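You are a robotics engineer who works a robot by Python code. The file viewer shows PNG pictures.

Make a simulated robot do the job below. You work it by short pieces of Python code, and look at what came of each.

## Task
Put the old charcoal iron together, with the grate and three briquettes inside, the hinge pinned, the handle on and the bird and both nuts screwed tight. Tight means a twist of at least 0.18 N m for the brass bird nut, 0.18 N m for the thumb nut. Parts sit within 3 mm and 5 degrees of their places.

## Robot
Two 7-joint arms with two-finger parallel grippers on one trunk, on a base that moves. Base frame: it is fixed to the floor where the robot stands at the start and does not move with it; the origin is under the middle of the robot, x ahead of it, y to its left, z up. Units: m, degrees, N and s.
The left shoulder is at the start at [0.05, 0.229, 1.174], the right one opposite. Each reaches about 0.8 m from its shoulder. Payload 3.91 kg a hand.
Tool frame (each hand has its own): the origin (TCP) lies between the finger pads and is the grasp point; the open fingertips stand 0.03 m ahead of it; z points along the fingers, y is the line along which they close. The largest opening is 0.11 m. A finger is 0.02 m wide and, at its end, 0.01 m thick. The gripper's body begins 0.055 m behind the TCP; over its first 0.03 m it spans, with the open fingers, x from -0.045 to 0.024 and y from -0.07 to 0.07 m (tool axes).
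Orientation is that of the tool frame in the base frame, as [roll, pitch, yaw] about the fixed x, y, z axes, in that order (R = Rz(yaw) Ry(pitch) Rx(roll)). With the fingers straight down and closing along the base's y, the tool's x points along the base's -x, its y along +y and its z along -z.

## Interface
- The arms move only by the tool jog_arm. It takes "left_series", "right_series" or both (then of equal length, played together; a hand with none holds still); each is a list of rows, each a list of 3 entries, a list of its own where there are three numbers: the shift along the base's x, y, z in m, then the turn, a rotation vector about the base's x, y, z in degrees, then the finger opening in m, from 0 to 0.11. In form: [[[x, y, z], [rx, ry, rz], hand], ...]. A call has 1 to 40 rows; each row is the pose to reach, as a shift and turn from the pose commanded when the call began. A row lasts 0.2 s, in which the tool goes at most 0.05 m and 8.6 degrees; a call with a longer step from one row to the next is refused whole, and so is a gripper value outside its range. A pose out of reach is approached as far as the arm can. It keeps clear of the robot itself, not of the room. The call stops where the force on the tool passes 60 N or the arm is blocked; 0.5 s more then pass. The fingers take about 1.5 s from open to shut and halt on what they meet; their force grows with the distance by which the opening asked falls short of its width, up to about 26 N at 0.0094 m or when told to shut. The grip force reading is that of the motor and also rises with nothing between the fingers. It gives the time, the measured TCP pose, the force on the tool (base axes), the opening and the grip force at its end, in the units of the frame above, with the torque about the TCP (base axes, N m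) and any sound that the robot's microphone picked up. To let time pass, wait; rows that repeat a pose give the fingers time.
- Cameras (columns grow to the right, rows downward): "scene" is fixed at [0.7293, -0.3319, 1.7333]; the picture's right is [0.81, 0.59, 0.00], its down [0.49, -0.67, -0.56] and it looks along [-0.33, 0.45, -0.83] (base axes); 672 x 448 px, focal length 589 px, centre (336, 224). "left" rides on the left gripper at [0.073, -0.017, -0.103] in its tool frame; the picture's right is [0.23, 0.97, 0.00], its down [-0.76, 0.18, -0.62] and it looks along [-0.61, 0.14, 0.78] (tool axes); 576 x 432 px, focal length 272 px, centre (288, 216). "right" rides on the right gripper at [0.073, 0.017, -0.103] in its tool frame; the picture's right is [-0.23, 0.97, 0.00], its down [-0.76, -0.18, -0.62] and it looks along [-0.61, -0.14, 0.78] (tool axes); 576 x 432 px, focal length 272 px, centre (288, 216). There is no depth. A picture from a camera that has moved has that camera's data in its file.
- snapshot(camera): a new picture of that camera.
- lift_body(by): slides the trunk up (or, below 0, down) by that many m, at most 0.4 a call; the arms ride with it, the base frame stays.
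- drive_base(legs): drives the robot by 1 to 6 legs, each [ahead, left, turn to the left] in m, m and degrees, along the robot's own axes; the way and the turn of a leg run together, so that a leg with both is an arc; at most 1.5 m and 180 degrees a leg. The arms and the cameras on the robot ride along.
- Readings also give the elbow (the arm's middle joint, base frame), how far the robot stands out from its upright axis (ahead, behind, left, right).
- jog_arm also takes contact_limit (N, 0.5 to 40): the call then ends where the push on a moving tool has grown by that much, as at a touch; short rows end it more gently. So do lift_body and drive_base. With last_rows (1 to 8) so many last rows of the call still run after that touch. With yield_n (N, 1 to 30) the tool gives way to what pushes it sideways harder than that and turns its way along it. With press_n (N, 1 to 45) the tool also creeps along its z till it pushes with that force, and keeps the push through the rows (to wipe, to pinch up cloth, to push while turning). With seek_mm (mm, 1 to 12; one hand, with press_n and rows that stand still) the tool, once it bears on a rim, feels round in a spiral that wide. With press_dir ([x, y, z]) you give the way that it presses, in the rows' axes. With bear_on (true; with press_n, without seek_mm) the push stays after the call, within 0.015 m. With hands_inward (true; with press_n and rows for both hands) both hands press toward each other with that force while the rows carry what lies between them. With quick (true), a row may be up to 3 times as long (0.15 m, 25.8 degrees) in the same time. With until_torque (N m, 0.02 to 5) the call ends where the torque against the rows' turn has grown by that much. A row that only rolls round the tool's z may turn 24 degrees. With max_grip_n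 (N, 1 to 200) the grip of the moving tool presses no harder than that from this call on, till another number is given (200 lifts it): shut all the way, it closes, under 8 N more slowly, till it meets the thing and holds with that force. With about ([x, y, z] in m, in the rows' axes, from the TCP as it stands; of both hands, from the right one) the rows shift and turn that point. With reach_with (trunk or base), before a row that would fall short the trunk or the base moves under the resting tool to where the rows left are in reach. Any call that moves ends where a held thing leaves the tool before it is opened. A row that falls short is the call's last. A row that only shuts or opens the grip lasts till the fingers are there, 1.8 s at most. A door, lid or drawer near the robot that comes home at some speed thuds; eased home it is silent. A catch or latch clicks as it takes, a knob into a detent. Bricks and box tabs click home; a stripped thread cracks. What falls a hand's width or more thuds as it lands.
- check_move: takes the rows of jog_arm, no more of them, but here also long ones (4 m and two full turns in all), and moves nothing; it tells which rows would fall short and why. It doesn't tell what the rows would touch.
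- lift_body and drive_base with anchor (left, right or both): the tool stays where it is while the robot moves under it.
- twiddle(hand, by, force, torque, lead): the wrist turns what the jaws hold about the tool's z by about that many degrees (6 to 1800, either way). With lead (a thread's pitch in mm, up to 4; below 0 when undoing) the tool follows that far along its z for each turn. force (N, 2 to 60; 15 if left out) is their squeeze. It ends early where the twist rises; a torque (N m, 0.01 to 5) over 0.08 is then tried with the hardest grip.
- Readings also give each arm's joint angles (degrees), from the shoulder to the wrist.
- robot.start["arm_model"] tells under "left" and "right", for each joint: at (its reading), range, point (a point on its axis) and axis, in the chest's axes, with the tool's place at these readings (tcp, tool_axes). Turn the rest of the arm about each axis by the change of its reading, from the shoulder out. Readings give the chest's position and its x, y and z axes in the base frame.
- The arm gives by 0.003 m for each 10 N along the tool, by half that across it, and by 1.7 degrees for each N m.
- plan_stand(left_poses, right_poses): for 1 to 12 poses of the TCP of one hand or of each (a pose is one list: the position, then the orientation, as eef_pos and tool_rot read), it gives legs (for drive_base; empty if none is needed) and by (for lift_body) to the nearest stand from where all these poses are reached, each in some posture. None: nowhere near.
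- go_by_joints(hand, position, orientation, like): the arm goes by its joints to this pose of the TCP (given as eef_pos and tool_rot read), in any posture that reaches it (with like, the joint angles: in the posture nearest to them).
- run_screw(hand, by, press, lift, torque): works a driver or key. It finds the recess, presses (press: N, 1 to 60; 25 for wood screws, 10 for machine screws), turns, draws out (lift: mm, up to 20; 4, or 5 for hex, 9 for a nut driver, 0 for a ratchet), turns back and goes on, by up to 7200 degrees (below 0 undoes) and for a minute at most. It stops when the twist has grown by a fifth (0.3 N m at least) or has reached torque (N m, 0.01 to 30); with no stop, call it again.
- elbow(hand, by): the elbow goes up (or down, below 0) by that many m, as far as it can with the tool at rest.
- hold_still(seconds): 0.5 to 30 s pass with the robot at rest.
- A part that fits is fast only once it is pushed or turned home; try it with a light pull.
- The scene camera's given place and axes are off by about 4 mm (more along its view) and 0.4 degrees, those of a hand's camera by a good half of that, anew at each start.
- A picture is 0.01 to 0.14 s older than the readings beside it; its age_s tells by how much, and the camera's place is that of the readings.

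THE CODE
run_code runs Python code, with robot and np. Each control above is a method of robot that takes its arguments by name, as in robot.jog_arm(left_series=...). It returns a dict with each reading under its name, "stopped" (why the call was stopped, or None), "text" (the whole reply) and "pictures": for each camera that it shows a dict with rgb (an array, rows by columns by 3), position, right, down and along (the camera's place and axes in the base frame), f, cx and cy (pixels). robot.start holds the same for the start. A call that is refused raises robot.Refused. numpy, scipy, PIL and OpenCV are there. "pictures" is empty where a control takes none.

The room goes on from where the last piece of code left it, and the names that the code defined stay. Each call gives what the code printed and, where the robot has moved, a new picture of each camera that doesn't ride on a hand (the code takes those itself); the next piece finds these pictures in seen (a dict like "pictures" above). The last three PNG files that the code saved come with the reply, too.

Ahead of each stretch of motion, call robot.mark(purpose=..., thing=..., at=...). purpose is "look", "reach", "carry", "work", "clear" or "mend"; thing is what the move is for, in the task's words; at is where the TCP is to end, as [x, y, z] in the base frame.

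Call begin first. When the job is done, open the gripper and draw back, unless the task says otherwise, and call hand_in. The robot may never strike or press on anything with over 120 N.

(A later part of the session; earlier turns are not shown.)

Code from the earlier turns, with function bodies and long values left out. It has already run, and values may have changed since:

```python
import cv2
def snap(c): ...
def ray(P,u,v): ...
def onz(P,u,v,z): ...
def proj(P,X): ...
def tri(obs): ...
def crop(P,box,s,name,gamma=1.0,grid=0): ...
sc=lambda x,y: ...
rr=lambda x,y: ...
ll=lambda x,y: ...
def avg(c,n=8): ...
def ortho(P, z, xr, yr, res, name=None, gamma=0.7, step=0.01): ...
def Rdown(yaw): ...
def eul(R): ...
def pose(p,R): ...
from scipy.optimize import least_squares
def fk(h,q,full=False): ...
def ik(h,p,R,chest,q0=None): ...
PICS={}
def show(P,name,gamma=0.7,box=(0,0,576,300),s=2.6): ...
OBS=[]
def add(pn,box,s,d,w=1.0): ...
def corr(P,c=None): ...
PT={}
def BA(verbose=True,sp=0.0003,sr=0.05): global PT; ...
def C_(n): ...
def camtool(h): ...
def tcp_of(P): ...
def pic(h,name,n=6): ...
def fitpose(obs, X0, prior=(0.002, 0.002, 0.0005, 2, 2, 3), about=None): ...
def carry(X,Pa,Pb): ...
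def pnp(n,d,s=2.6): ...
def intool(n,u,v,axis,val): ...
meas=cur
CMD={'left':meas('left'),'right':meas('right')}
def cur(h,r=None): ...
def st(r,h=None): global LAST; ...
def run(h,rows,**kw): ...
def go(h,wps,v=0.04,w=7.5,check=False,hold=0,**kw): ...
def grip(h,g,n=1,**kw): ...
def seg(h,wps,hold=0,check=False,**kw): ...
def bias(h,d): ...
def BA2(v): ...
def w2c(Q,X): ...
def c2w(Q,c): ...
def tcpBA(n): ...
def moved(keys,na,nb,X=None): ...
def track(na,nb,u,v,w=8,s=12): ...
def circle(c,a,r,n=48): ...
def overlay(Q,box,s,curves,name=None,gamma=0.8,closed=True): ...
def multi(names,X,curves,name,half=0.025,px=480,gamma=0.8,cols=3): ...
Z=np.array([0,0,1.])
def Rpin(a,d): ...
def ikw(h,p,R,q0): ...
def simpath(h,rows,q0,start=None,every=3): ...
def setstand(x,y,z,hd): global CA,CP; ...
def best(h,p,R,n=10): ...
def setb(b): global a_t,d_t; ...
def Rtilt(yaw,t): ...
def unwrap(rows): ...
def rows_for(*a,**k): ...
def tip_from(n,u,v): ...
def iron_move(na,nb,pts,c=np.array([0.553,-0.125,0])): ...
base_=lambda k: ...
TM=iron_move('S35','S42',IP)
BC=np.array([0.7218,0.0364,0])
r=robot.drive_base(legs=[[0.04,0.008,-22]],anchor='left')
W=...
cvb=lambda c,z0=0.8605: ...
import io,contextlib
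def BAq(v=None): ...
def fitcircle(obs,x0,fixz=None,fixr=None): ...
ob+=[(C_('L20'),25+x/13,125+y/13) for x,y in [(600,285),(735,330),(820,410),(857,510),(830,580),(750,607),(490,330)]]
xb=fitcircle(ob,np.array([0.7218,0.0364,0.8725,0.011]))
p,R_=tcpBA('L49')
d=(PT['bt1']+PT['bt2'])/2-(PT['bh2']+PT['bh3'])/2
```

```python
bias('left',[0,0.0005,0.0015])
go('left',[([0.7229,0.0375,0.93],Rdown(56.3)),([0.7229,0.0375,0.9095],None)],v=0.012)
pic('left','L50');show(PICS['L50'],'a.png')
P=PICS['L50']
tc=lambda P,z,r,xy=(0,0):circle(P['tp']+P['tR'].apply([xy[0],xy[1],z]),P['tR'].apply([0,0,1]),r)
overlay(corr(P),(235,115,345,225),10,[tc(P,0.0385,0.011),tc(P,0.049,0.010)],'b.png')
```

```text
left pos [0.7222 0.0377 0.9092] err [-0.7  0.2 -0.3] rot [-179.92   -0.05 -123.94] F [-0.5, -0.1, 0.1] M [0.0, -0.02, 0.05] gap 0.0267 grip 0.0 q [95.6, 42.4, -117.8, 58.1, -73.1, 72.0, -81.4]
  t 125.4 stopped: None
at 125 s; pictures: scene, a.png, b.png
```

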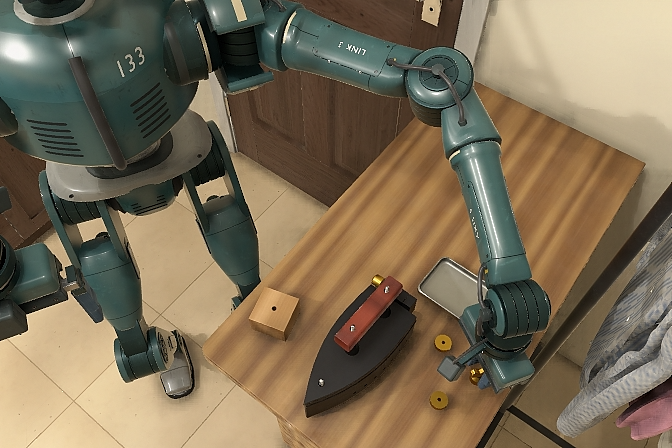

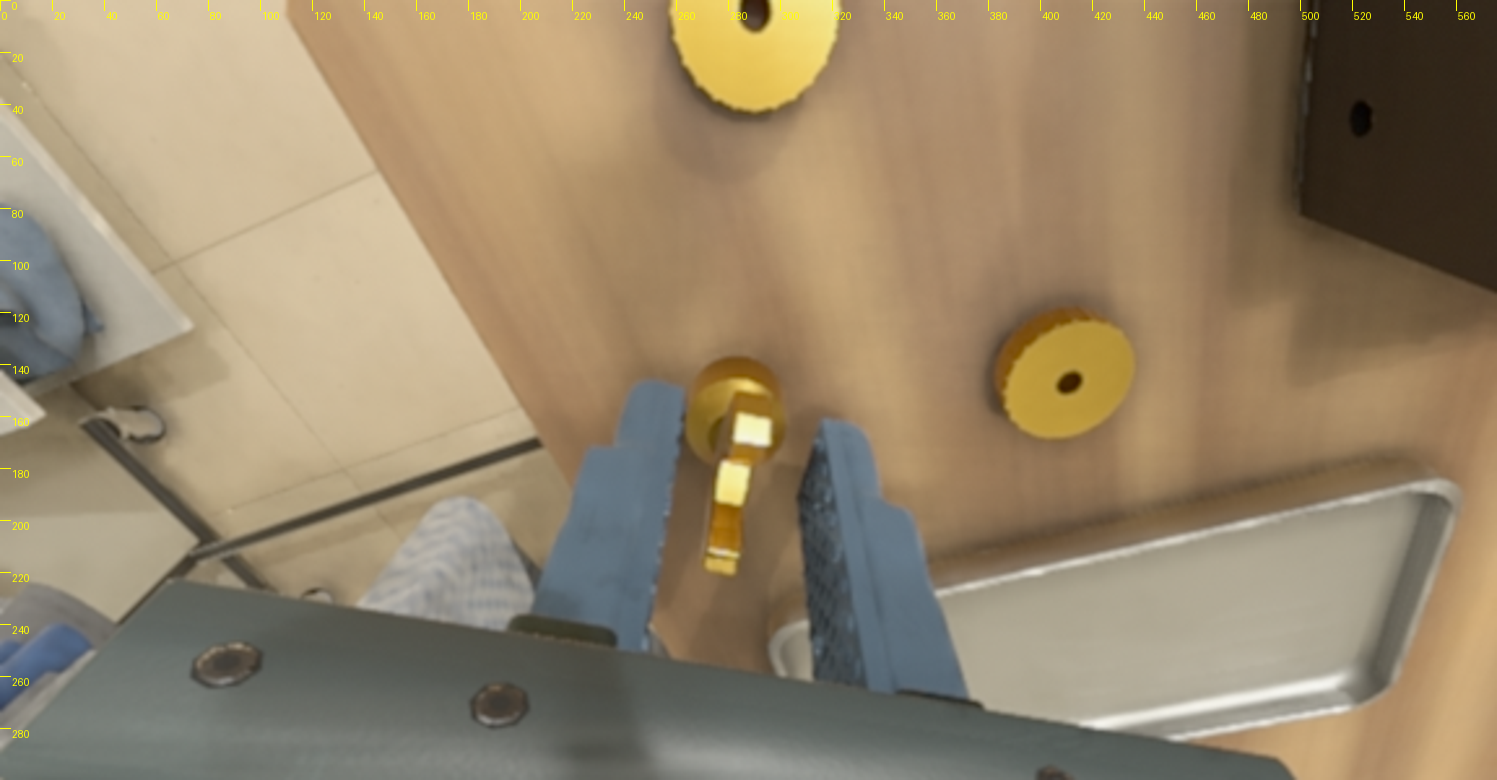

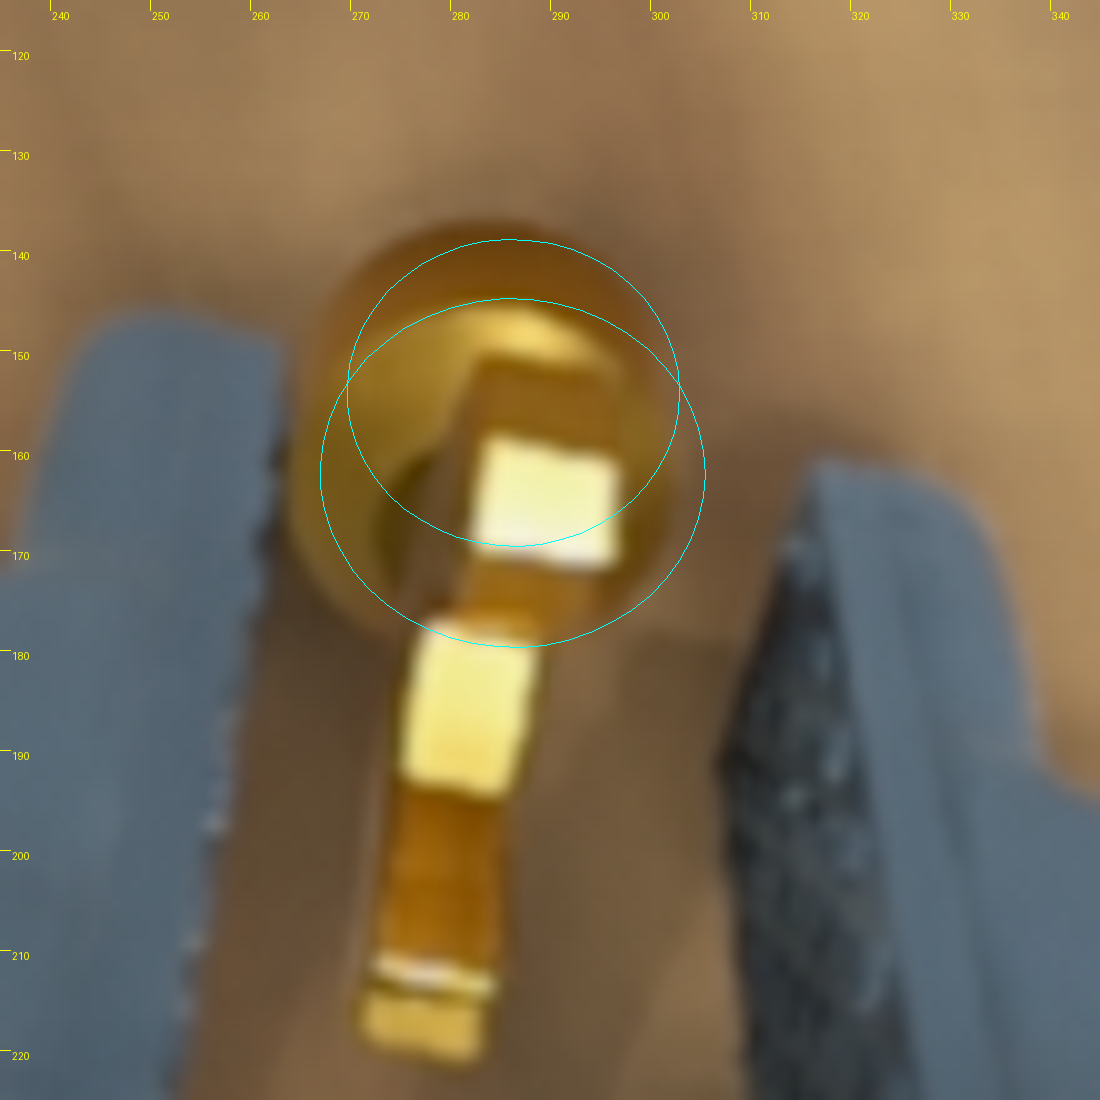

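```python
add('L50',(0,0),2.6,{'n1':(1069,382),'n2':(755,10)},1.5)
add('L50',(235,115),10,{'bh1':(473,552),'bh2':(487,434),'bh3':(620,461),'bh4':(616,569),'bt1':(360,1040),'bt2':(477,1066),'bb1':(402,781),'bb2':(512,798)})
BAq()
ob2=[(C_(n),u,v) for n,(Q,u,v) in zip(['L49']*8+['L24']*7+['L20']*7,ob)]+[(C_('L50'),235+x/10,115+y/10) for x,y in [(285,470),(300,545),(360,620),(400,328),(480,306),(330,380),(672,470),(655,560)]]
xb=fitcircle(ob2,xb)
p,R_=tcpBA('L50');e=R_.inv().apply(xb[:3]-p);print(p,e)
d=(xb[:3]-p)*[0.9,0.9,0];d=d.tolist()
r=run('left',[[d,[0,0,0],0.02],[d,[0,0,0],0.0],[d,[0,0,0],0.0]])
P=pic('left','L51');show(P,'a.png')
overlay(corr(P),(235,115,345,225),10,[tc(P,e[2],0.011),tc(P,e[2]+0.0105,0.011)],'b.png')
```

```text
[0.7231 0.038  0.871  0.0111] [-0.1  0.   0.2  0.1 -0.2  0.2  0.1 -0.   0.1  0.7 -0.2 -0.5  0.  -0.  -0.3  0.1  0.3 -0.  -0.2  0.   0.3 -0.1  0.1 -0.   0.  -0.3  0.1 -0.3 -0.1 -0. ]
[0.7211 0.0381 0.9094] [-0.001  -0.0017  0.0384]
left pos [0.723  0.0369 0.9097] err [-1.6 -0.5  0.2] rot [-179.89   -0.15 -123.52] F [0.3, -0.6, -0.1] M [-0.02, 0.01, 0.01] gap 0.0064 grip 25.7 q [95.3, 41.9, -117.7, 57.1, -72.8, 72.2, -81.3]
  t 126.2 stopped: None
  > left_mean force: [-0.84, -0.16, -0.38]
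  > right_mean force: [0.04, 0.0, -0.05]
at 126 s; pictures: scene, a.png, b.png
```

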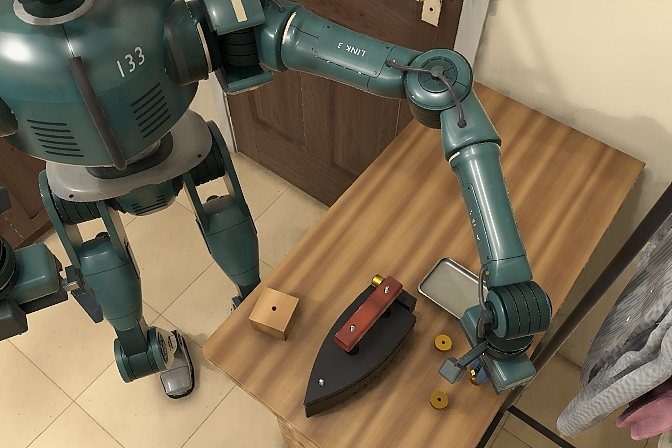

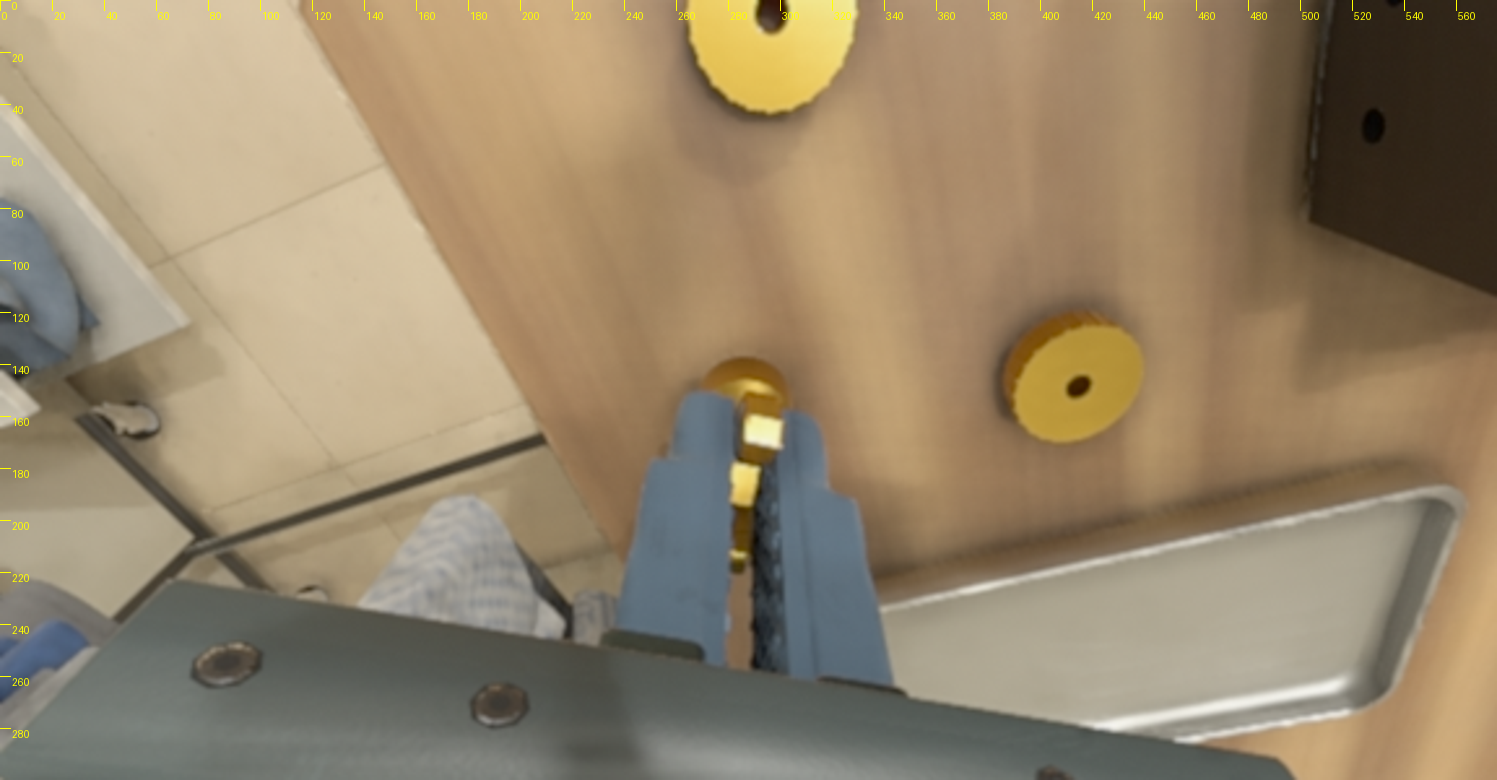

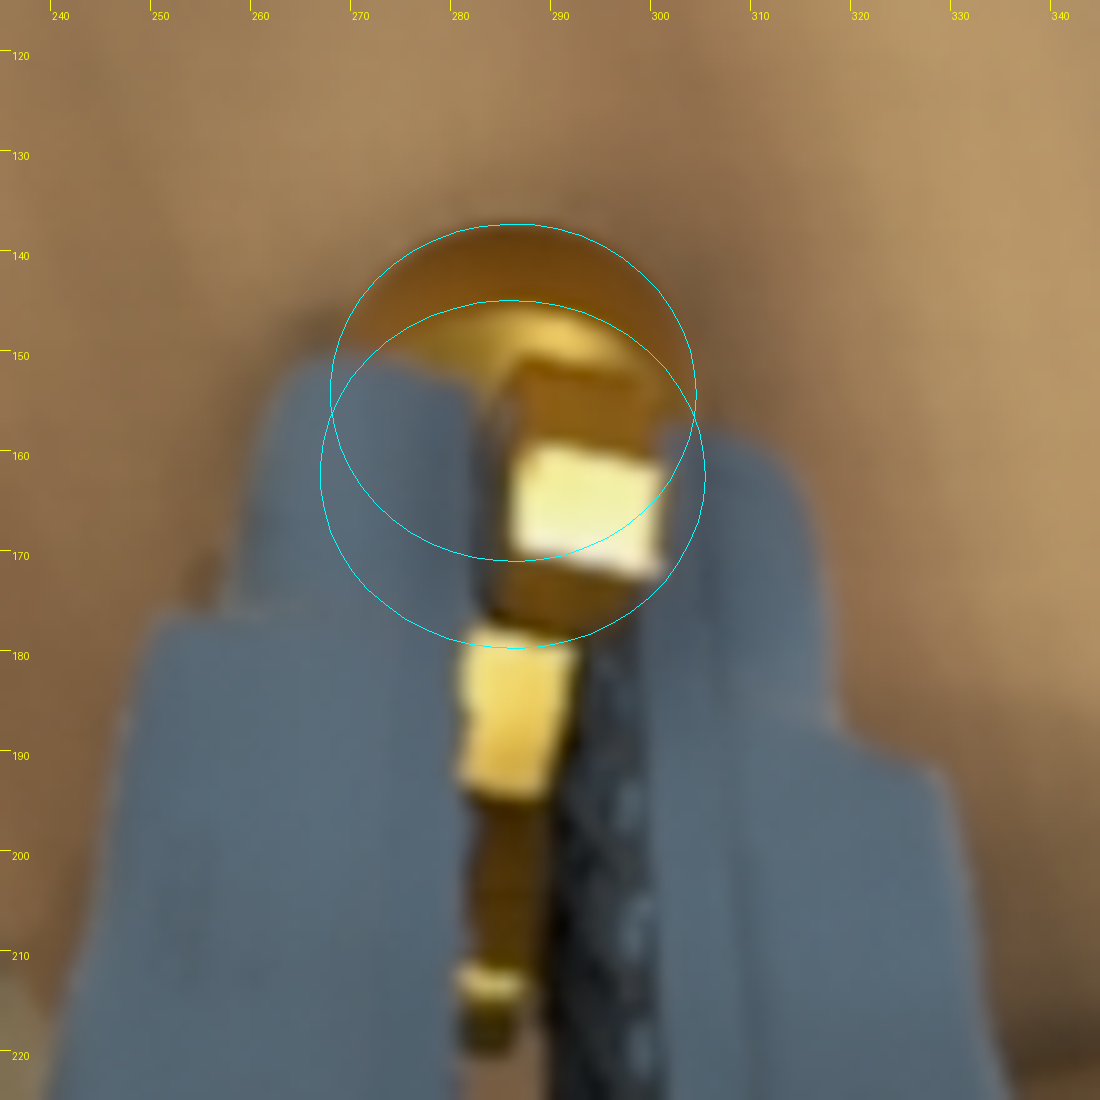

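```python
STD=TM(PT['stud']);print(STD)
print('beak',tri([(C_('L50'),235+545/10,115+362/10),(C_('L24'),490/12,85+322/12),(C_('L20'),25+540/13,125+428/13)]))
bias('left',[-0.001,0,0])
robot.mark(purpose='carry',thing='brass bird nut',at=[STD[0],STD[1],0.991])
p=CMD['left'][0]
W=[([p[0],p[1],0.935],Rdown(58)),([0.69,-0.03,1.0],Rdown(120)),([0.62,-0.12,1.035],Rdown(195)),([STD[0]+0.003,STD[1],1.04],Rdown(245)),([STD[0],STD[1],1.025],Rdown(248))]
t=robot.check_move(left_series=rows_for('left',W,v=0.025,w=8.3))['text'];print(t)
if 'every row' in t:
    go('left',W,v=0.025,w=8.3)
    P=pic('left','L52');show(P,'a.png',0.6)
    overlay(corr(P),(235,105,345,225),9,[tc(P,0.0384,0.011),tc(P,0.049,0.011),circle(STD,Z,0.003)],'b.png')
```

```text
[ 0.553  -0.1258  0.9417]
beak (array([0.7131, 0.0225, 0.8941]), [array([0.8, 1.4]), array([ 0.2, -0.5]), array([-0.4, -0.6])])
every row is in reach
left pos [ 0.5544 -0.1253  1.0245] err [ 1.3  0.5 -0.5] rot [-179.73    0.05   68.21] F [0.5, 0.3, -0.5] M [0.01, 0.02, 0.0] gap 0.0064 grip 25.6 q [118.8, 26.8, -126.2, 86.2, -61.4, 71.8, 145.2]
  t 131.9 stopped: None
at 132 s; pictures: scene, a.png, b.png
```

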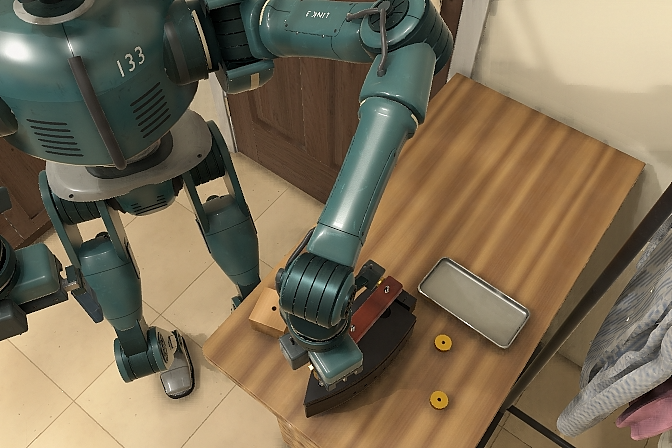

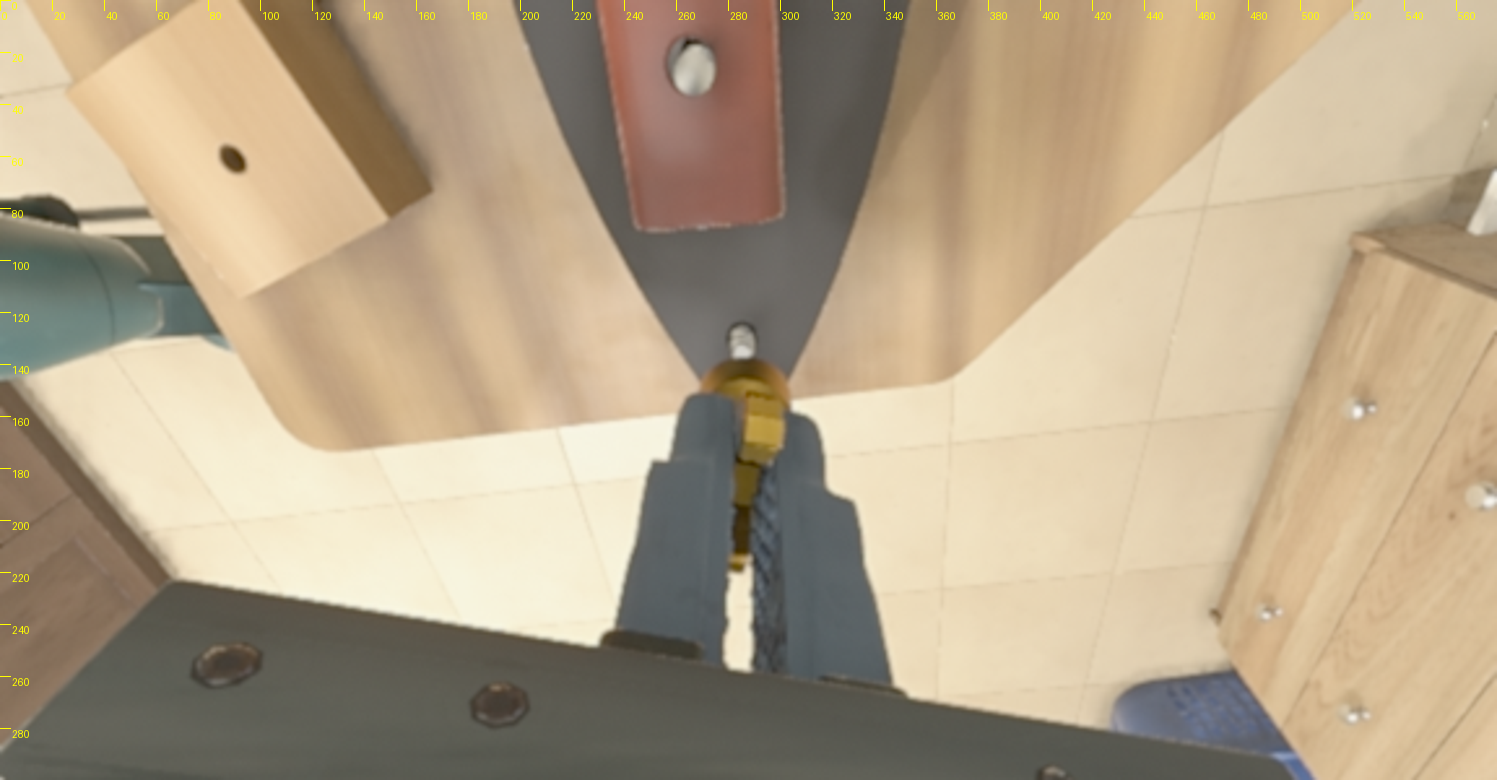

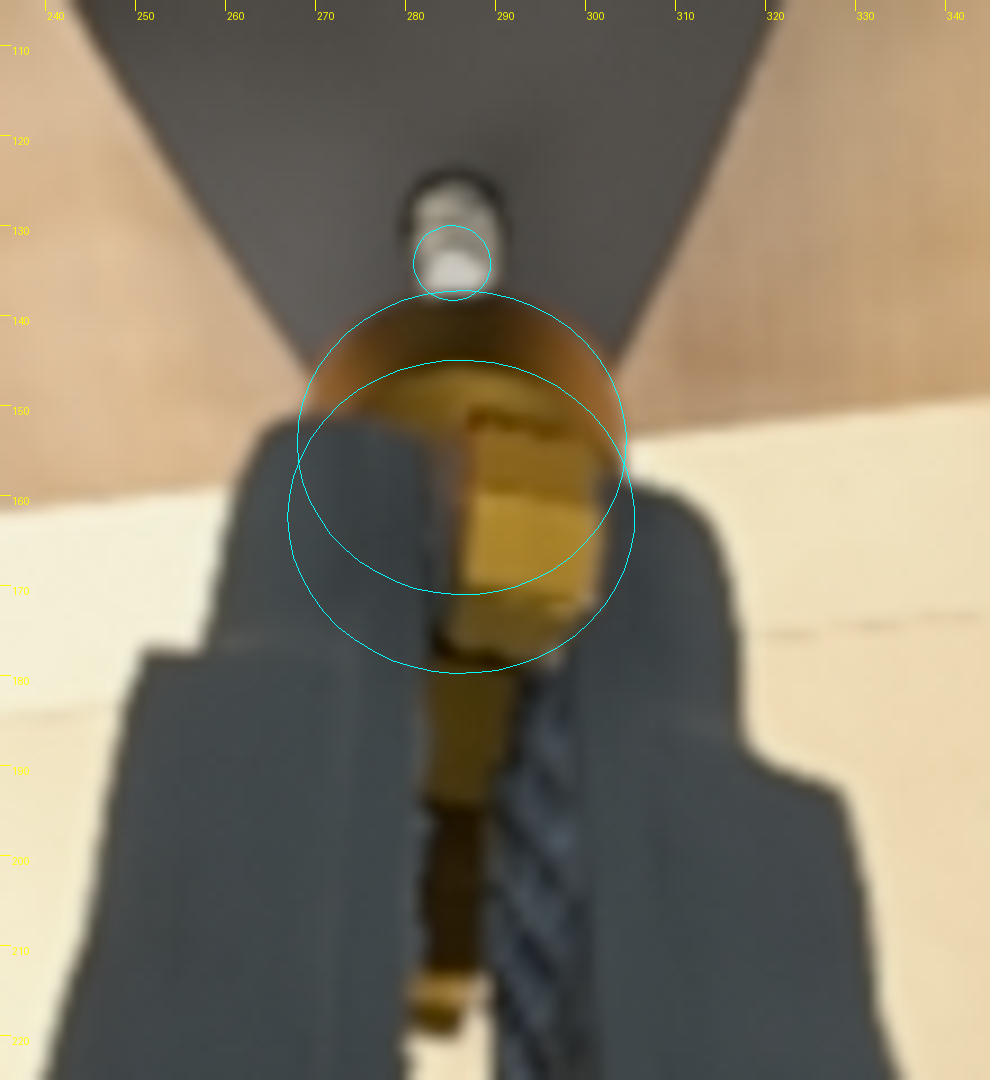

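```python
add('L52',(0,0),2.6,{'bkh':(233,159)},2);add('L52',(0,0),2.6,{'blkB':(389,217),'blkA':(243,298),'blkD':(65,93)},0.7)
add('L52',(235,105),9,{'studn':(453,278)})
u,v=proj(C_('S0'),STD);OBS.append(('S42','studn',u,v,2))
for k in ('S1','S2'):
    u,v=proj(C_('S0'),TM(PT[k]));OBS.append(('S42',k+'n',u,v,1.5))
add('L52',(0,0),2.6,{'S1n':(696,74)},0.7)
add('L46',(0,0),2.6,{'S1n':(791,320)},0.7);add('L47',(0,0),2.6,{'S1n':(845,189),'S2n':(775,502)},0.7);add('L48',(0,0),2.6,{'S1n':(847,176),'S2n':(775,495)},0.7)
BAq(['studn','S1n','S2n','bkh']);print(TM(PT['stud']),TM(PT['S1']),TM(PT['S2']))
p,R_=tcpBA('L52');foot=p+R_.apply([-0.0002,0,0.049]);print(p,np.round(eul(R_),2),foot,((PT['studn']-foot)*1000).round(1),((TM(PT['stud'])-foot)*1000).round(1),CMD['left'][0])
```

```text
studn [ 0.5531 -0.126   0.9424]
S1n [ 0.5579 -0.0592  1.01  ]
S2n [0.5635 0.0143 1.0111]
bkh [ 0.4156 -0.066   0.8982]
[ 0.553  -0.1258  0.9415] [ 0.5576 -0.0593  1.0094] [0.5632 0.0154 1.0082]
[ 0.5545 -0.1247  1.0246] [-179.73    0.04   68.2 ] [ 0.5542 -0.1248  0.9756] [ -1.1  -1.2 -33.2] [ -1.2  -1.1 -34. ] [ 0.553  -0.1258  1.025 ]
at 132 s; pictures: none, as the robot has not moved
```

```python
def autoobs(new,ref,keys,w=6,s=5,wt=1.5,minc=0.85):
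    # track known points from picture ref to picture new (warp by the local horizontal plane)
    Qa=C_(ref);Qb=corr(PICS[new]);g=lambda P:cv2.cvtColor(P['rgb'].astype(np.float32),cv2.COLOR_RGB2GRAY);A,B=g(Qa),g(Qb);k=8
    for key in keys:
        X=PT[key];u,v=proj(Qb,X)
        if not(w+1<u<575-w and w+1<v<300): continue
        o=(np.arange((2*w)*k)+.5)/k-w;U,V=np.meshgrid(u+o,v+o)
        D=Qb['along']+Qb['right']*((U-Qb['cx'])/Qb['f'])[...,None]+Qb['down']*((V-Qb['cy'])/Qb['f'])[...,None]
        Xw=Qb['position']+D*((X[2]-Qb['position'][2])/D[...,2])[...,None];uv=(proj(Qa,Xw)-.5).astype(np.float32)
        T=cv2.remap(A,uv[...,0],uv[...,1],cv2.INTER_CUBIC,borderMode=cv2.BORDER_REPLICATE)
        o=(np.arange(2*(w+s)*k)+.5)/k-w-s;U,V=np.meshgrid(u+o-.5,v+o-.5);I=cv2.remap(B,U.astype(np.float32),V.astype(np.float32),cv2.INTER_CUBIC,borderMode=cv2.BORDER_REPLICATE)
        m=cv2.matchTemplate(I,T,cv2.TM_CCOEFF_NORMED);_,mx,_,(x,y)=cv2.minMaxLoc(m)
        print('   ',key,round(x/k-s,2),round(y/k-s,2),round(mx,2))
        if mx>minc: OBS.append((new,key,u+x/k-s,v+y/k-s,wt))
x,y=0.5522,-0.1266
go('left',[([x,y,1.01],None),([x,y,0.9945],None)],v=0.008)
P=pic('left','L53');show(P,'a.png',0.6)
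autoobs('L53','L52',['bkh','blkB','blkA','blkD','S1n']);BAq()
p,R_=tcpBA('L53');foot=p+R_.apply([-0.0002,0,0.049]);print(p,np.round(eul(R_),2),foot,((PT['studn']-foot)*1000).round(1))
```

```text
left pos [ 0.5537 -0.1273  0.9938] err [ 1.5 -0.7 -0.7] rot [-179.88   -0.12   68.04] F [0.9, 0.2, -1.1] M [0.0, -0.01, 0.03] gap 0.0064 grip 26.0 q [115.9, 26.2, -127.3, 86.8, -63.6, 68.5, 146.2]
  t 133.3 stopped: None
    bkh 2.5 2.75 1.0
    blkB 1.62 2.25 0.99
    blkA 3.12 1.75 0.93
    S1n 2.62 5.0 0.75
[ 0.5536 -0.1259  0.9945] [-179.85   -0.13   68.  ] [ 0.5535 -0.1259  0.9455] [-0.3 -0.1 -3.1]
at 133 s; pictures: scene, a.png
```

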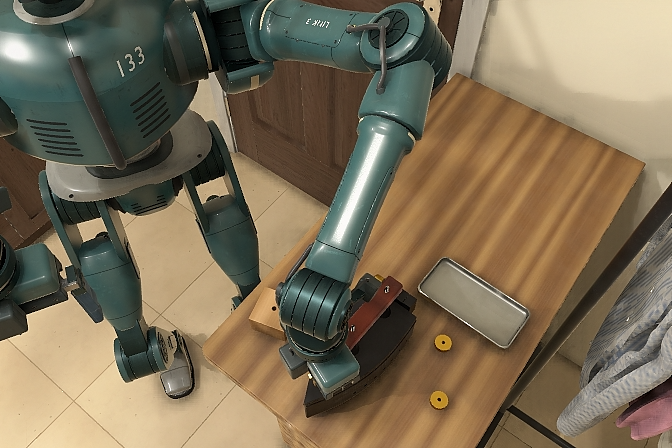

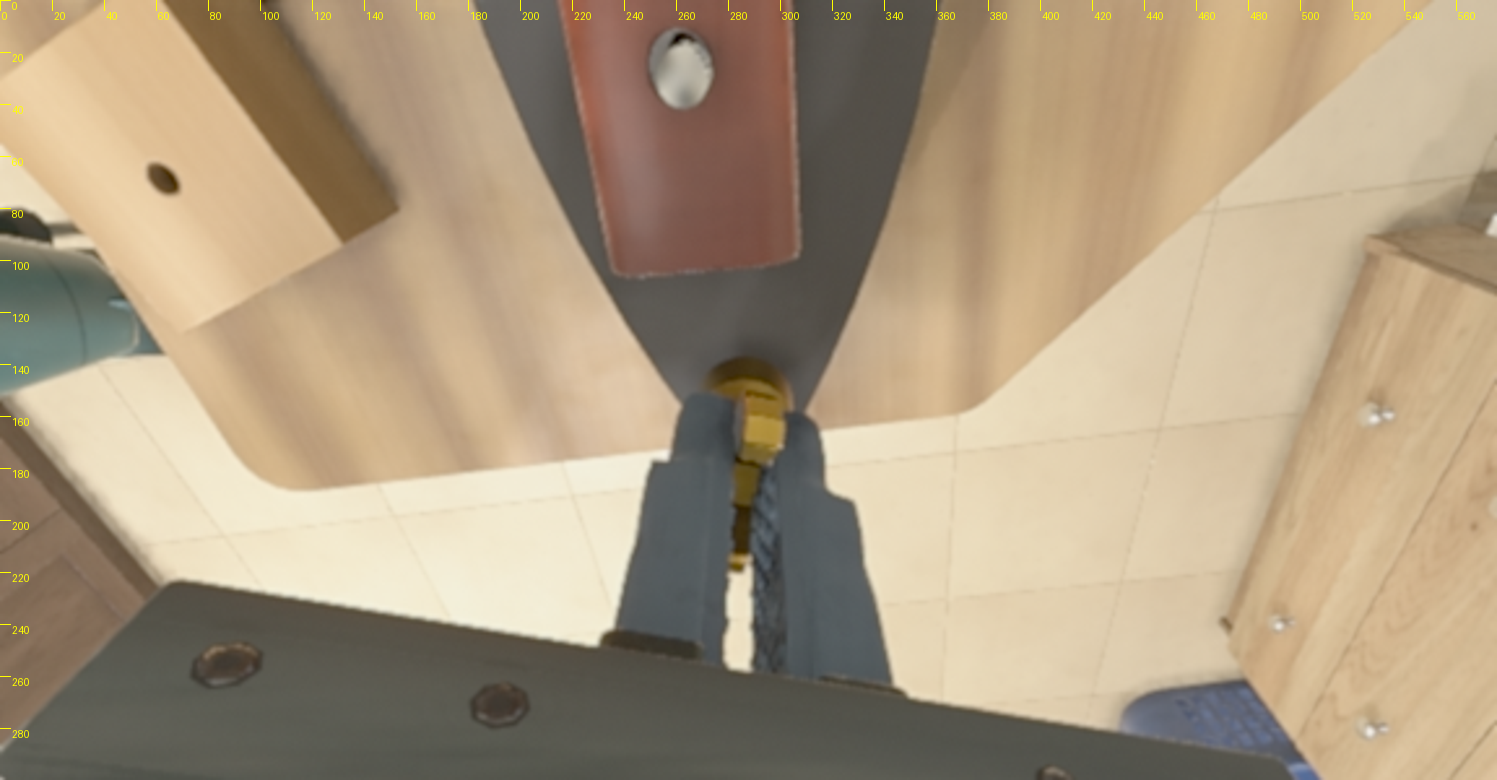

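```python
x,y=0.5519,-0.1267
r=seg('left',[([x,y,0.982],None,0.001)],contact_limit=3)
P=pic('left','L54');show(P,'a.png',0.6)
autoobs('L54','L53',['bkh','blkB','blkA']);BAq()
p,R_=tcpBA('L54');foot=p+R_.apply([-0.0002,0,0.049]);print(p,np.round(eul(R_),2),foot,((PT['studn']-foot)*1000).round(1))
```

```text
left pos [ 0.5535 -0.1266  0.9848] err [ 1.5  0.1 -0. ] rot [-179.92   -0.07   67.98] F [0.1, 0.6, -0.8] M [0.02, -0.01, -0.05] gap 0.0064 grip 25.5 q [115.0, 26.1, -127.7, 86.8, -64.3, 67.5, 146.5]
  t 136.1 stopped: stopped in row 12 (left hand): the force on the tool changed by as much as was asked; the commanded pose now lies on the row's line, as far along as the tool got
    bkh 1.25 1.25 0.99
    blkB 0.88 0.88 1.0
    blkA 2.12 0.38 0.95
[ 0.5534 -0.126   0.9853] [-179.91   -0.06   67.96] [ 0.5533 -0.1262  0.9363] [-0.2  0.   6. ]
at 136 s; pictures: scene, a.png
```

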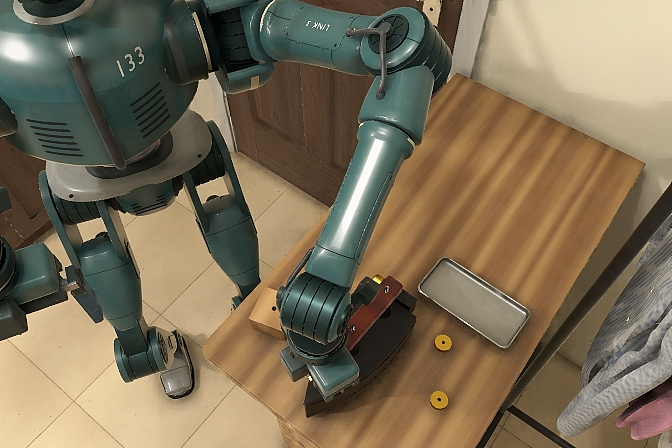

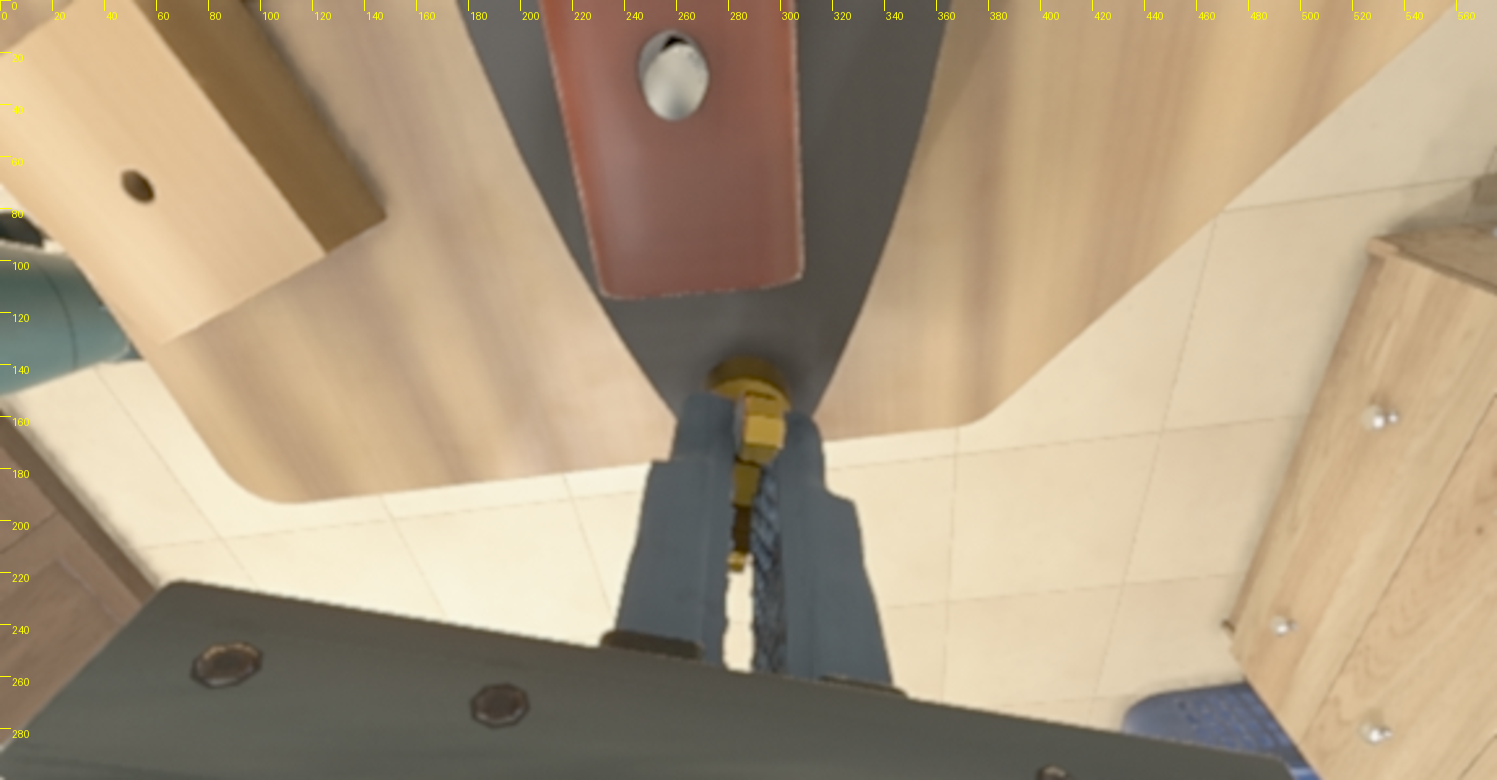

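```python
robot.mark(purpose='work',thing='brass bird nut',at=[0.5532,-0.126,0.979])
def roll_rows(deg,step,g,dz=0):
    n=int(np.ceil(abs(deg)/step));return [[[0,0,dz*i/n],[0,0,deg*i/n],g] for i in range(1,n+1)]
r=run('left',roll_rows(-300,18,0.0),press_n=4,until_torque=0.15)
P=pic('left','L55');show(P,'a.png',0.6)
crop(pic('scene','S55'),(260,265,430,435),6,'b.png',0.6,10)
print(r['text'])
```

```text
left pos [ 0.5543 -0.1266  0.9841] err [ 2.3  0.1 -0.8] rot [-179.95   -0.09  128.05] F [1.3, 1.0, 2.3] M [0.02, 0.0, 0.03] gap 0.0064 grip 26.1 q [97.2, 33.0, -100.4, 86.6, -83.4, 84.0, -148.6]
  t 140.0 stopped: None
t: 140.0
left_eef_pos: [0.5534, -0.1272, 0.9837]
left_tool_rot: [-179.9, -0.2, 128.1]
left_force: [1.3, 1.0, 2.3]
left_moment: [0.02, 0.0, 0.03]
left_finger_gap: 0.0064
left_gripper_force: 26.1
left_joint angles: [97.2, 33.0, -100.4, 86.6, -83.4, 84.0, -148.6]
left_elbow: [0.4976, 0.1687, 1.205]
right_eef_pos: [0.3055, -0.3118, 1.1415]
right_tool_rot: [179.9, 0.0, 149.3]
right_force: [0.1, -0.6, -0.4]
right_moment: [0.03, -0.03, 0.01]
right_finger_gap: 0.1099
right_gripper_force: 0.1
right_joint angles: [100.4, 35.9, -72.4, 107.2, -74.1, 109.6, -104.5]
right_elbow: [0.0922, -0.4955, 1.2274]
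left joints allow a turn about the tool's z of: [20.0, -320.0]
trunk travel left (down, up): [-0.392, 0.111]
robot x, y, heading: [0.0323, 0.0004, -30.5]
stands out: [0.563, 0.295, 0.449, 0.461]
chest position: [0.0294, 0.001, 1.1726]
chest axes: [[0.8607, -0.509, 0.0001], [0.509, 0.8607, 0.0], [-0.0001, 0.0001, 1.0]]
at 140 s; pictures: scene, a.png, b.png
```

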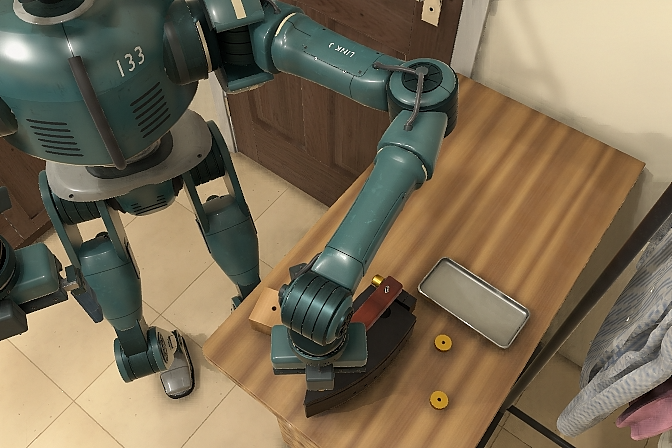

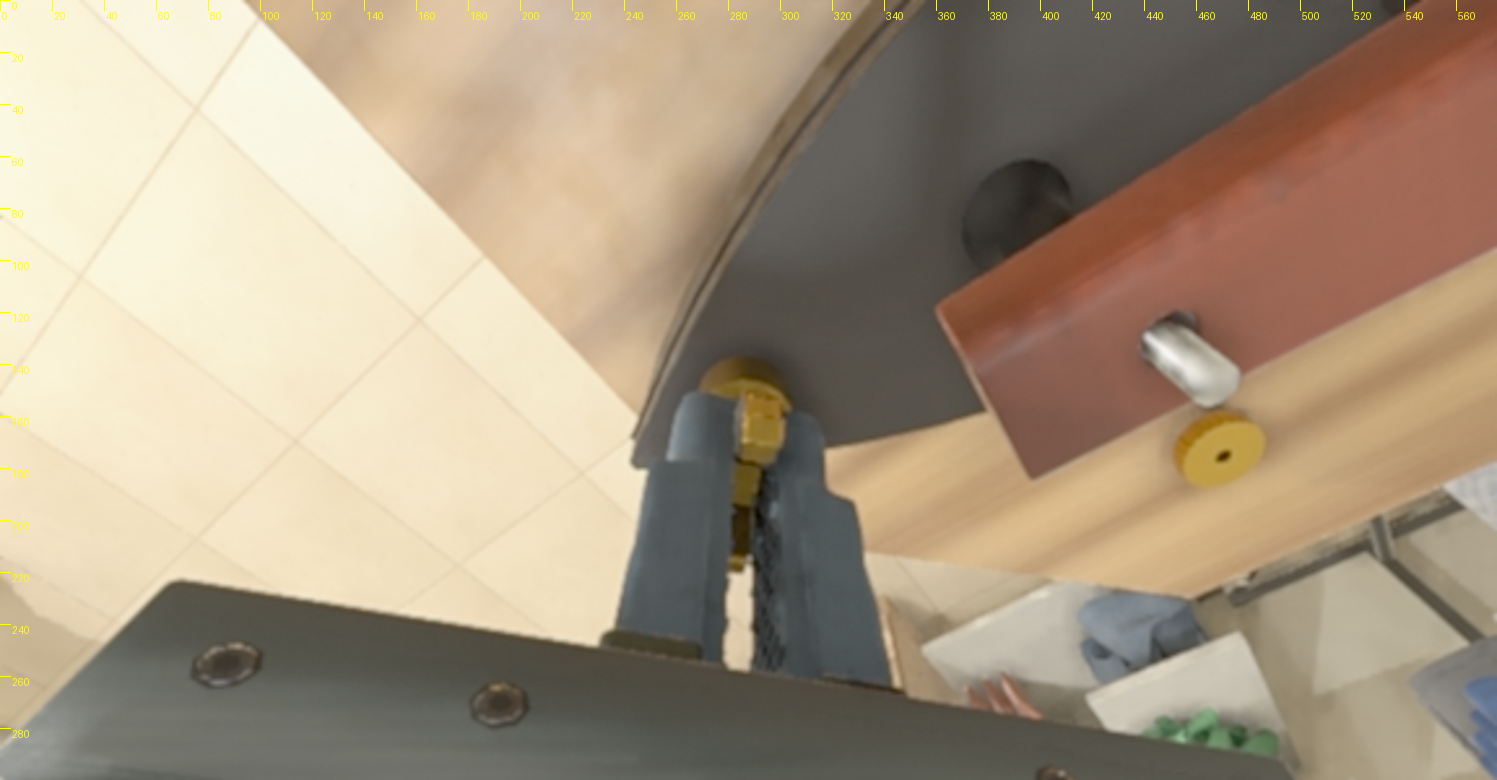

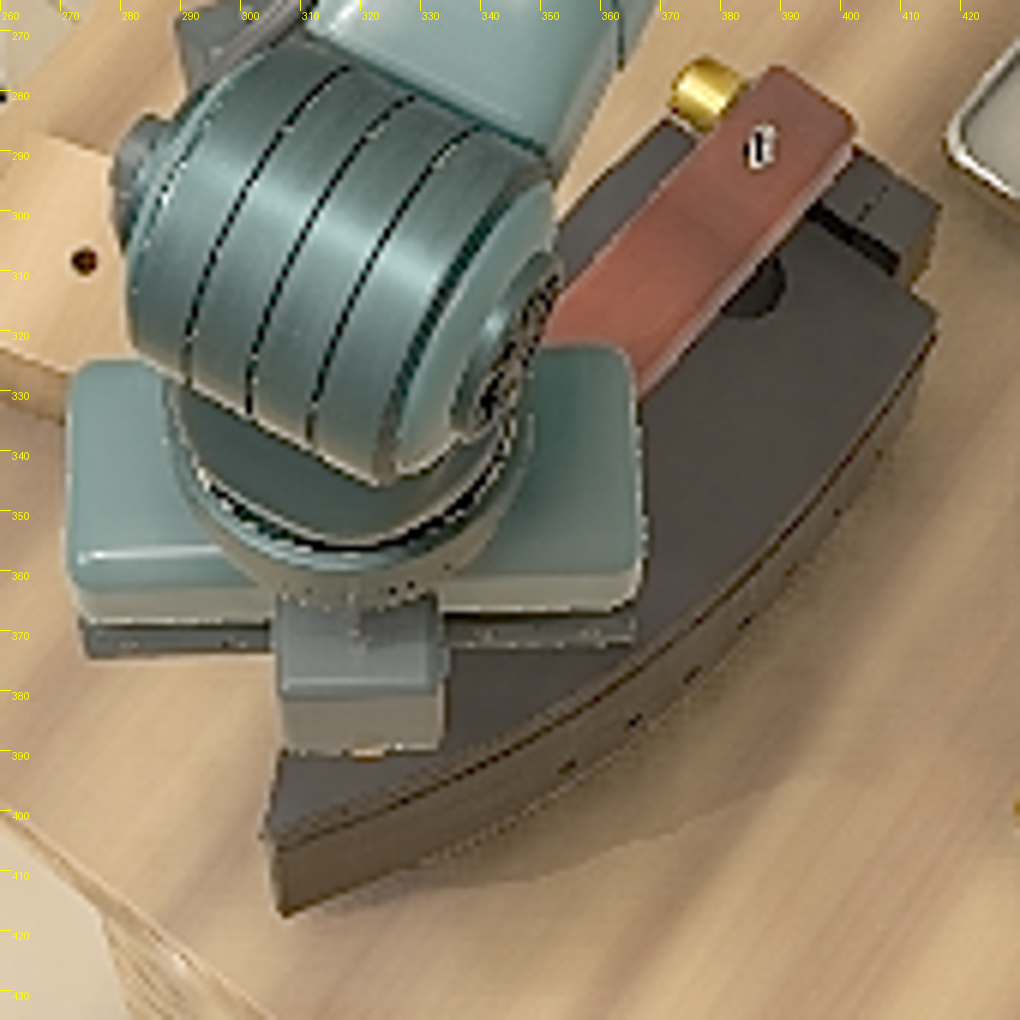

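```python
CMD['left']=(np.array([CMD['left'][0][0],CMD['left'][0][1],0.9833]),CMD['left'][1])
r=run('left',[[[0,0,0.001],[0,0,0],0.0]]+[[[0,0,0.0018],[0,0,0],0.0]]*3)
```

```text
left pos [ 0.5542 -0.1266  0.9841] err [ 2.2  0.1 -1. ] rot [-179.93   -0.1   127.98] F [0.6, -0.8, 0.6] M [-0.01, 0.02, -0.03] gap 0.0064 grip 25.8 q [97.2, 33.0, -100.5, 86.7, -83.4, 84.0, -148.7]
  t 140.8 stopped: None
  > left_mean force: [0.72, -0.02, 0.9]
  > right_mean force: [0.14, 0.46, 0.01]
at 141 s; pictures: scene
```

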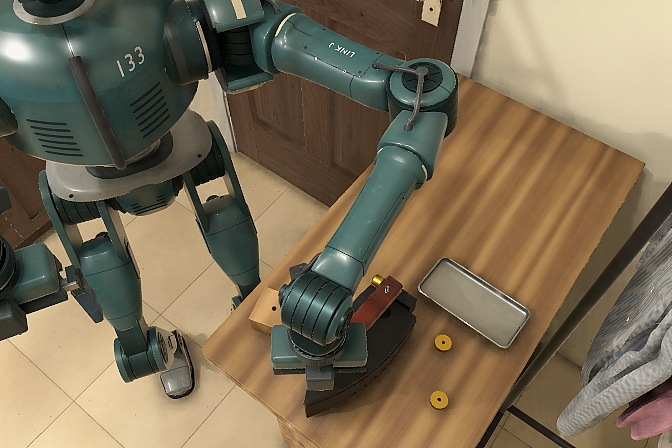

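```python
r=run('left',[[[0,0,0.001],[0,0,0],0.0]]+[[[0,0,0.002],[0,0,0],0.0]]*3)
pic('left','L56')
for u,v in [(470,175),(361,120),(397,184),(293,165)]: print(np.round(np.array(track('L55','L56',u,v,6,5))-[u,v,0],2))
```

```text
left pos [ 0.5542 -0.1266  0.9841] err [ 2.2  0.1 -3. ] rot [-179.98   -0.11  128.05] F [1.2, 0.3, -6.3] M [0.02, 0.0, 0.01] gap 0.0064 grip 26.2 q [97.3, 33.0, -100.4, 86.7, -83.4, 84.1, -148.5]
  t 141.7 stopped: None
  > left_mean force: [1.43, 0.8, -4.34]
  > right_mean force: [0.0, 0.15, -0.23]
[-0.12  0.    1.  ]
[0.12 0.12 0.99]
[ 0.25 -0.12  1.  ]
[ 0.12 -0.12  0.99]
at 142 s; pictures: scene
```

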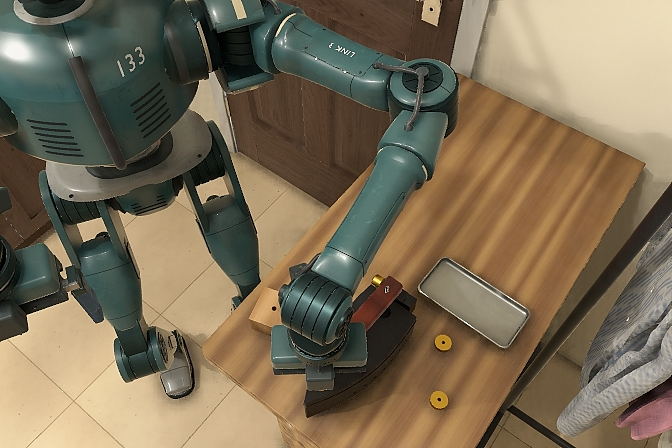

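```python
d=[0.0003,0.0001,-0.0028]
rows=[[d,[0,0,0],0.0],[d,[0,0,0],0.044]]+[[d,x[1],0.044] for x in roll_rows(180,22.5,0.044)]
r=run('left',rows)
P=pic('left','L57');show(P,'a.png',0.6)
overlay(corr(P),(235,105,345,225),9,[tc(P,0.0384,0.011),tc(P,0.049,0.011)],'b.png')
```

```text
left pos [ 0.5521 -0.127   0.9827] err [-0.1 -0.4 -1.6] rot [179.77  -0.08 -51.63] F [-0.7, -0.4, -0.2] M [-0.02, -0.01, -0.01] gap 0.0447 grip 0.1 q [102.4, 32.1, -108.3, 86.9, -78.6, 79.0, 31.0]
  t 144.6 stopped: None
at 145 s; pictures: scene, a.png, b.png
```

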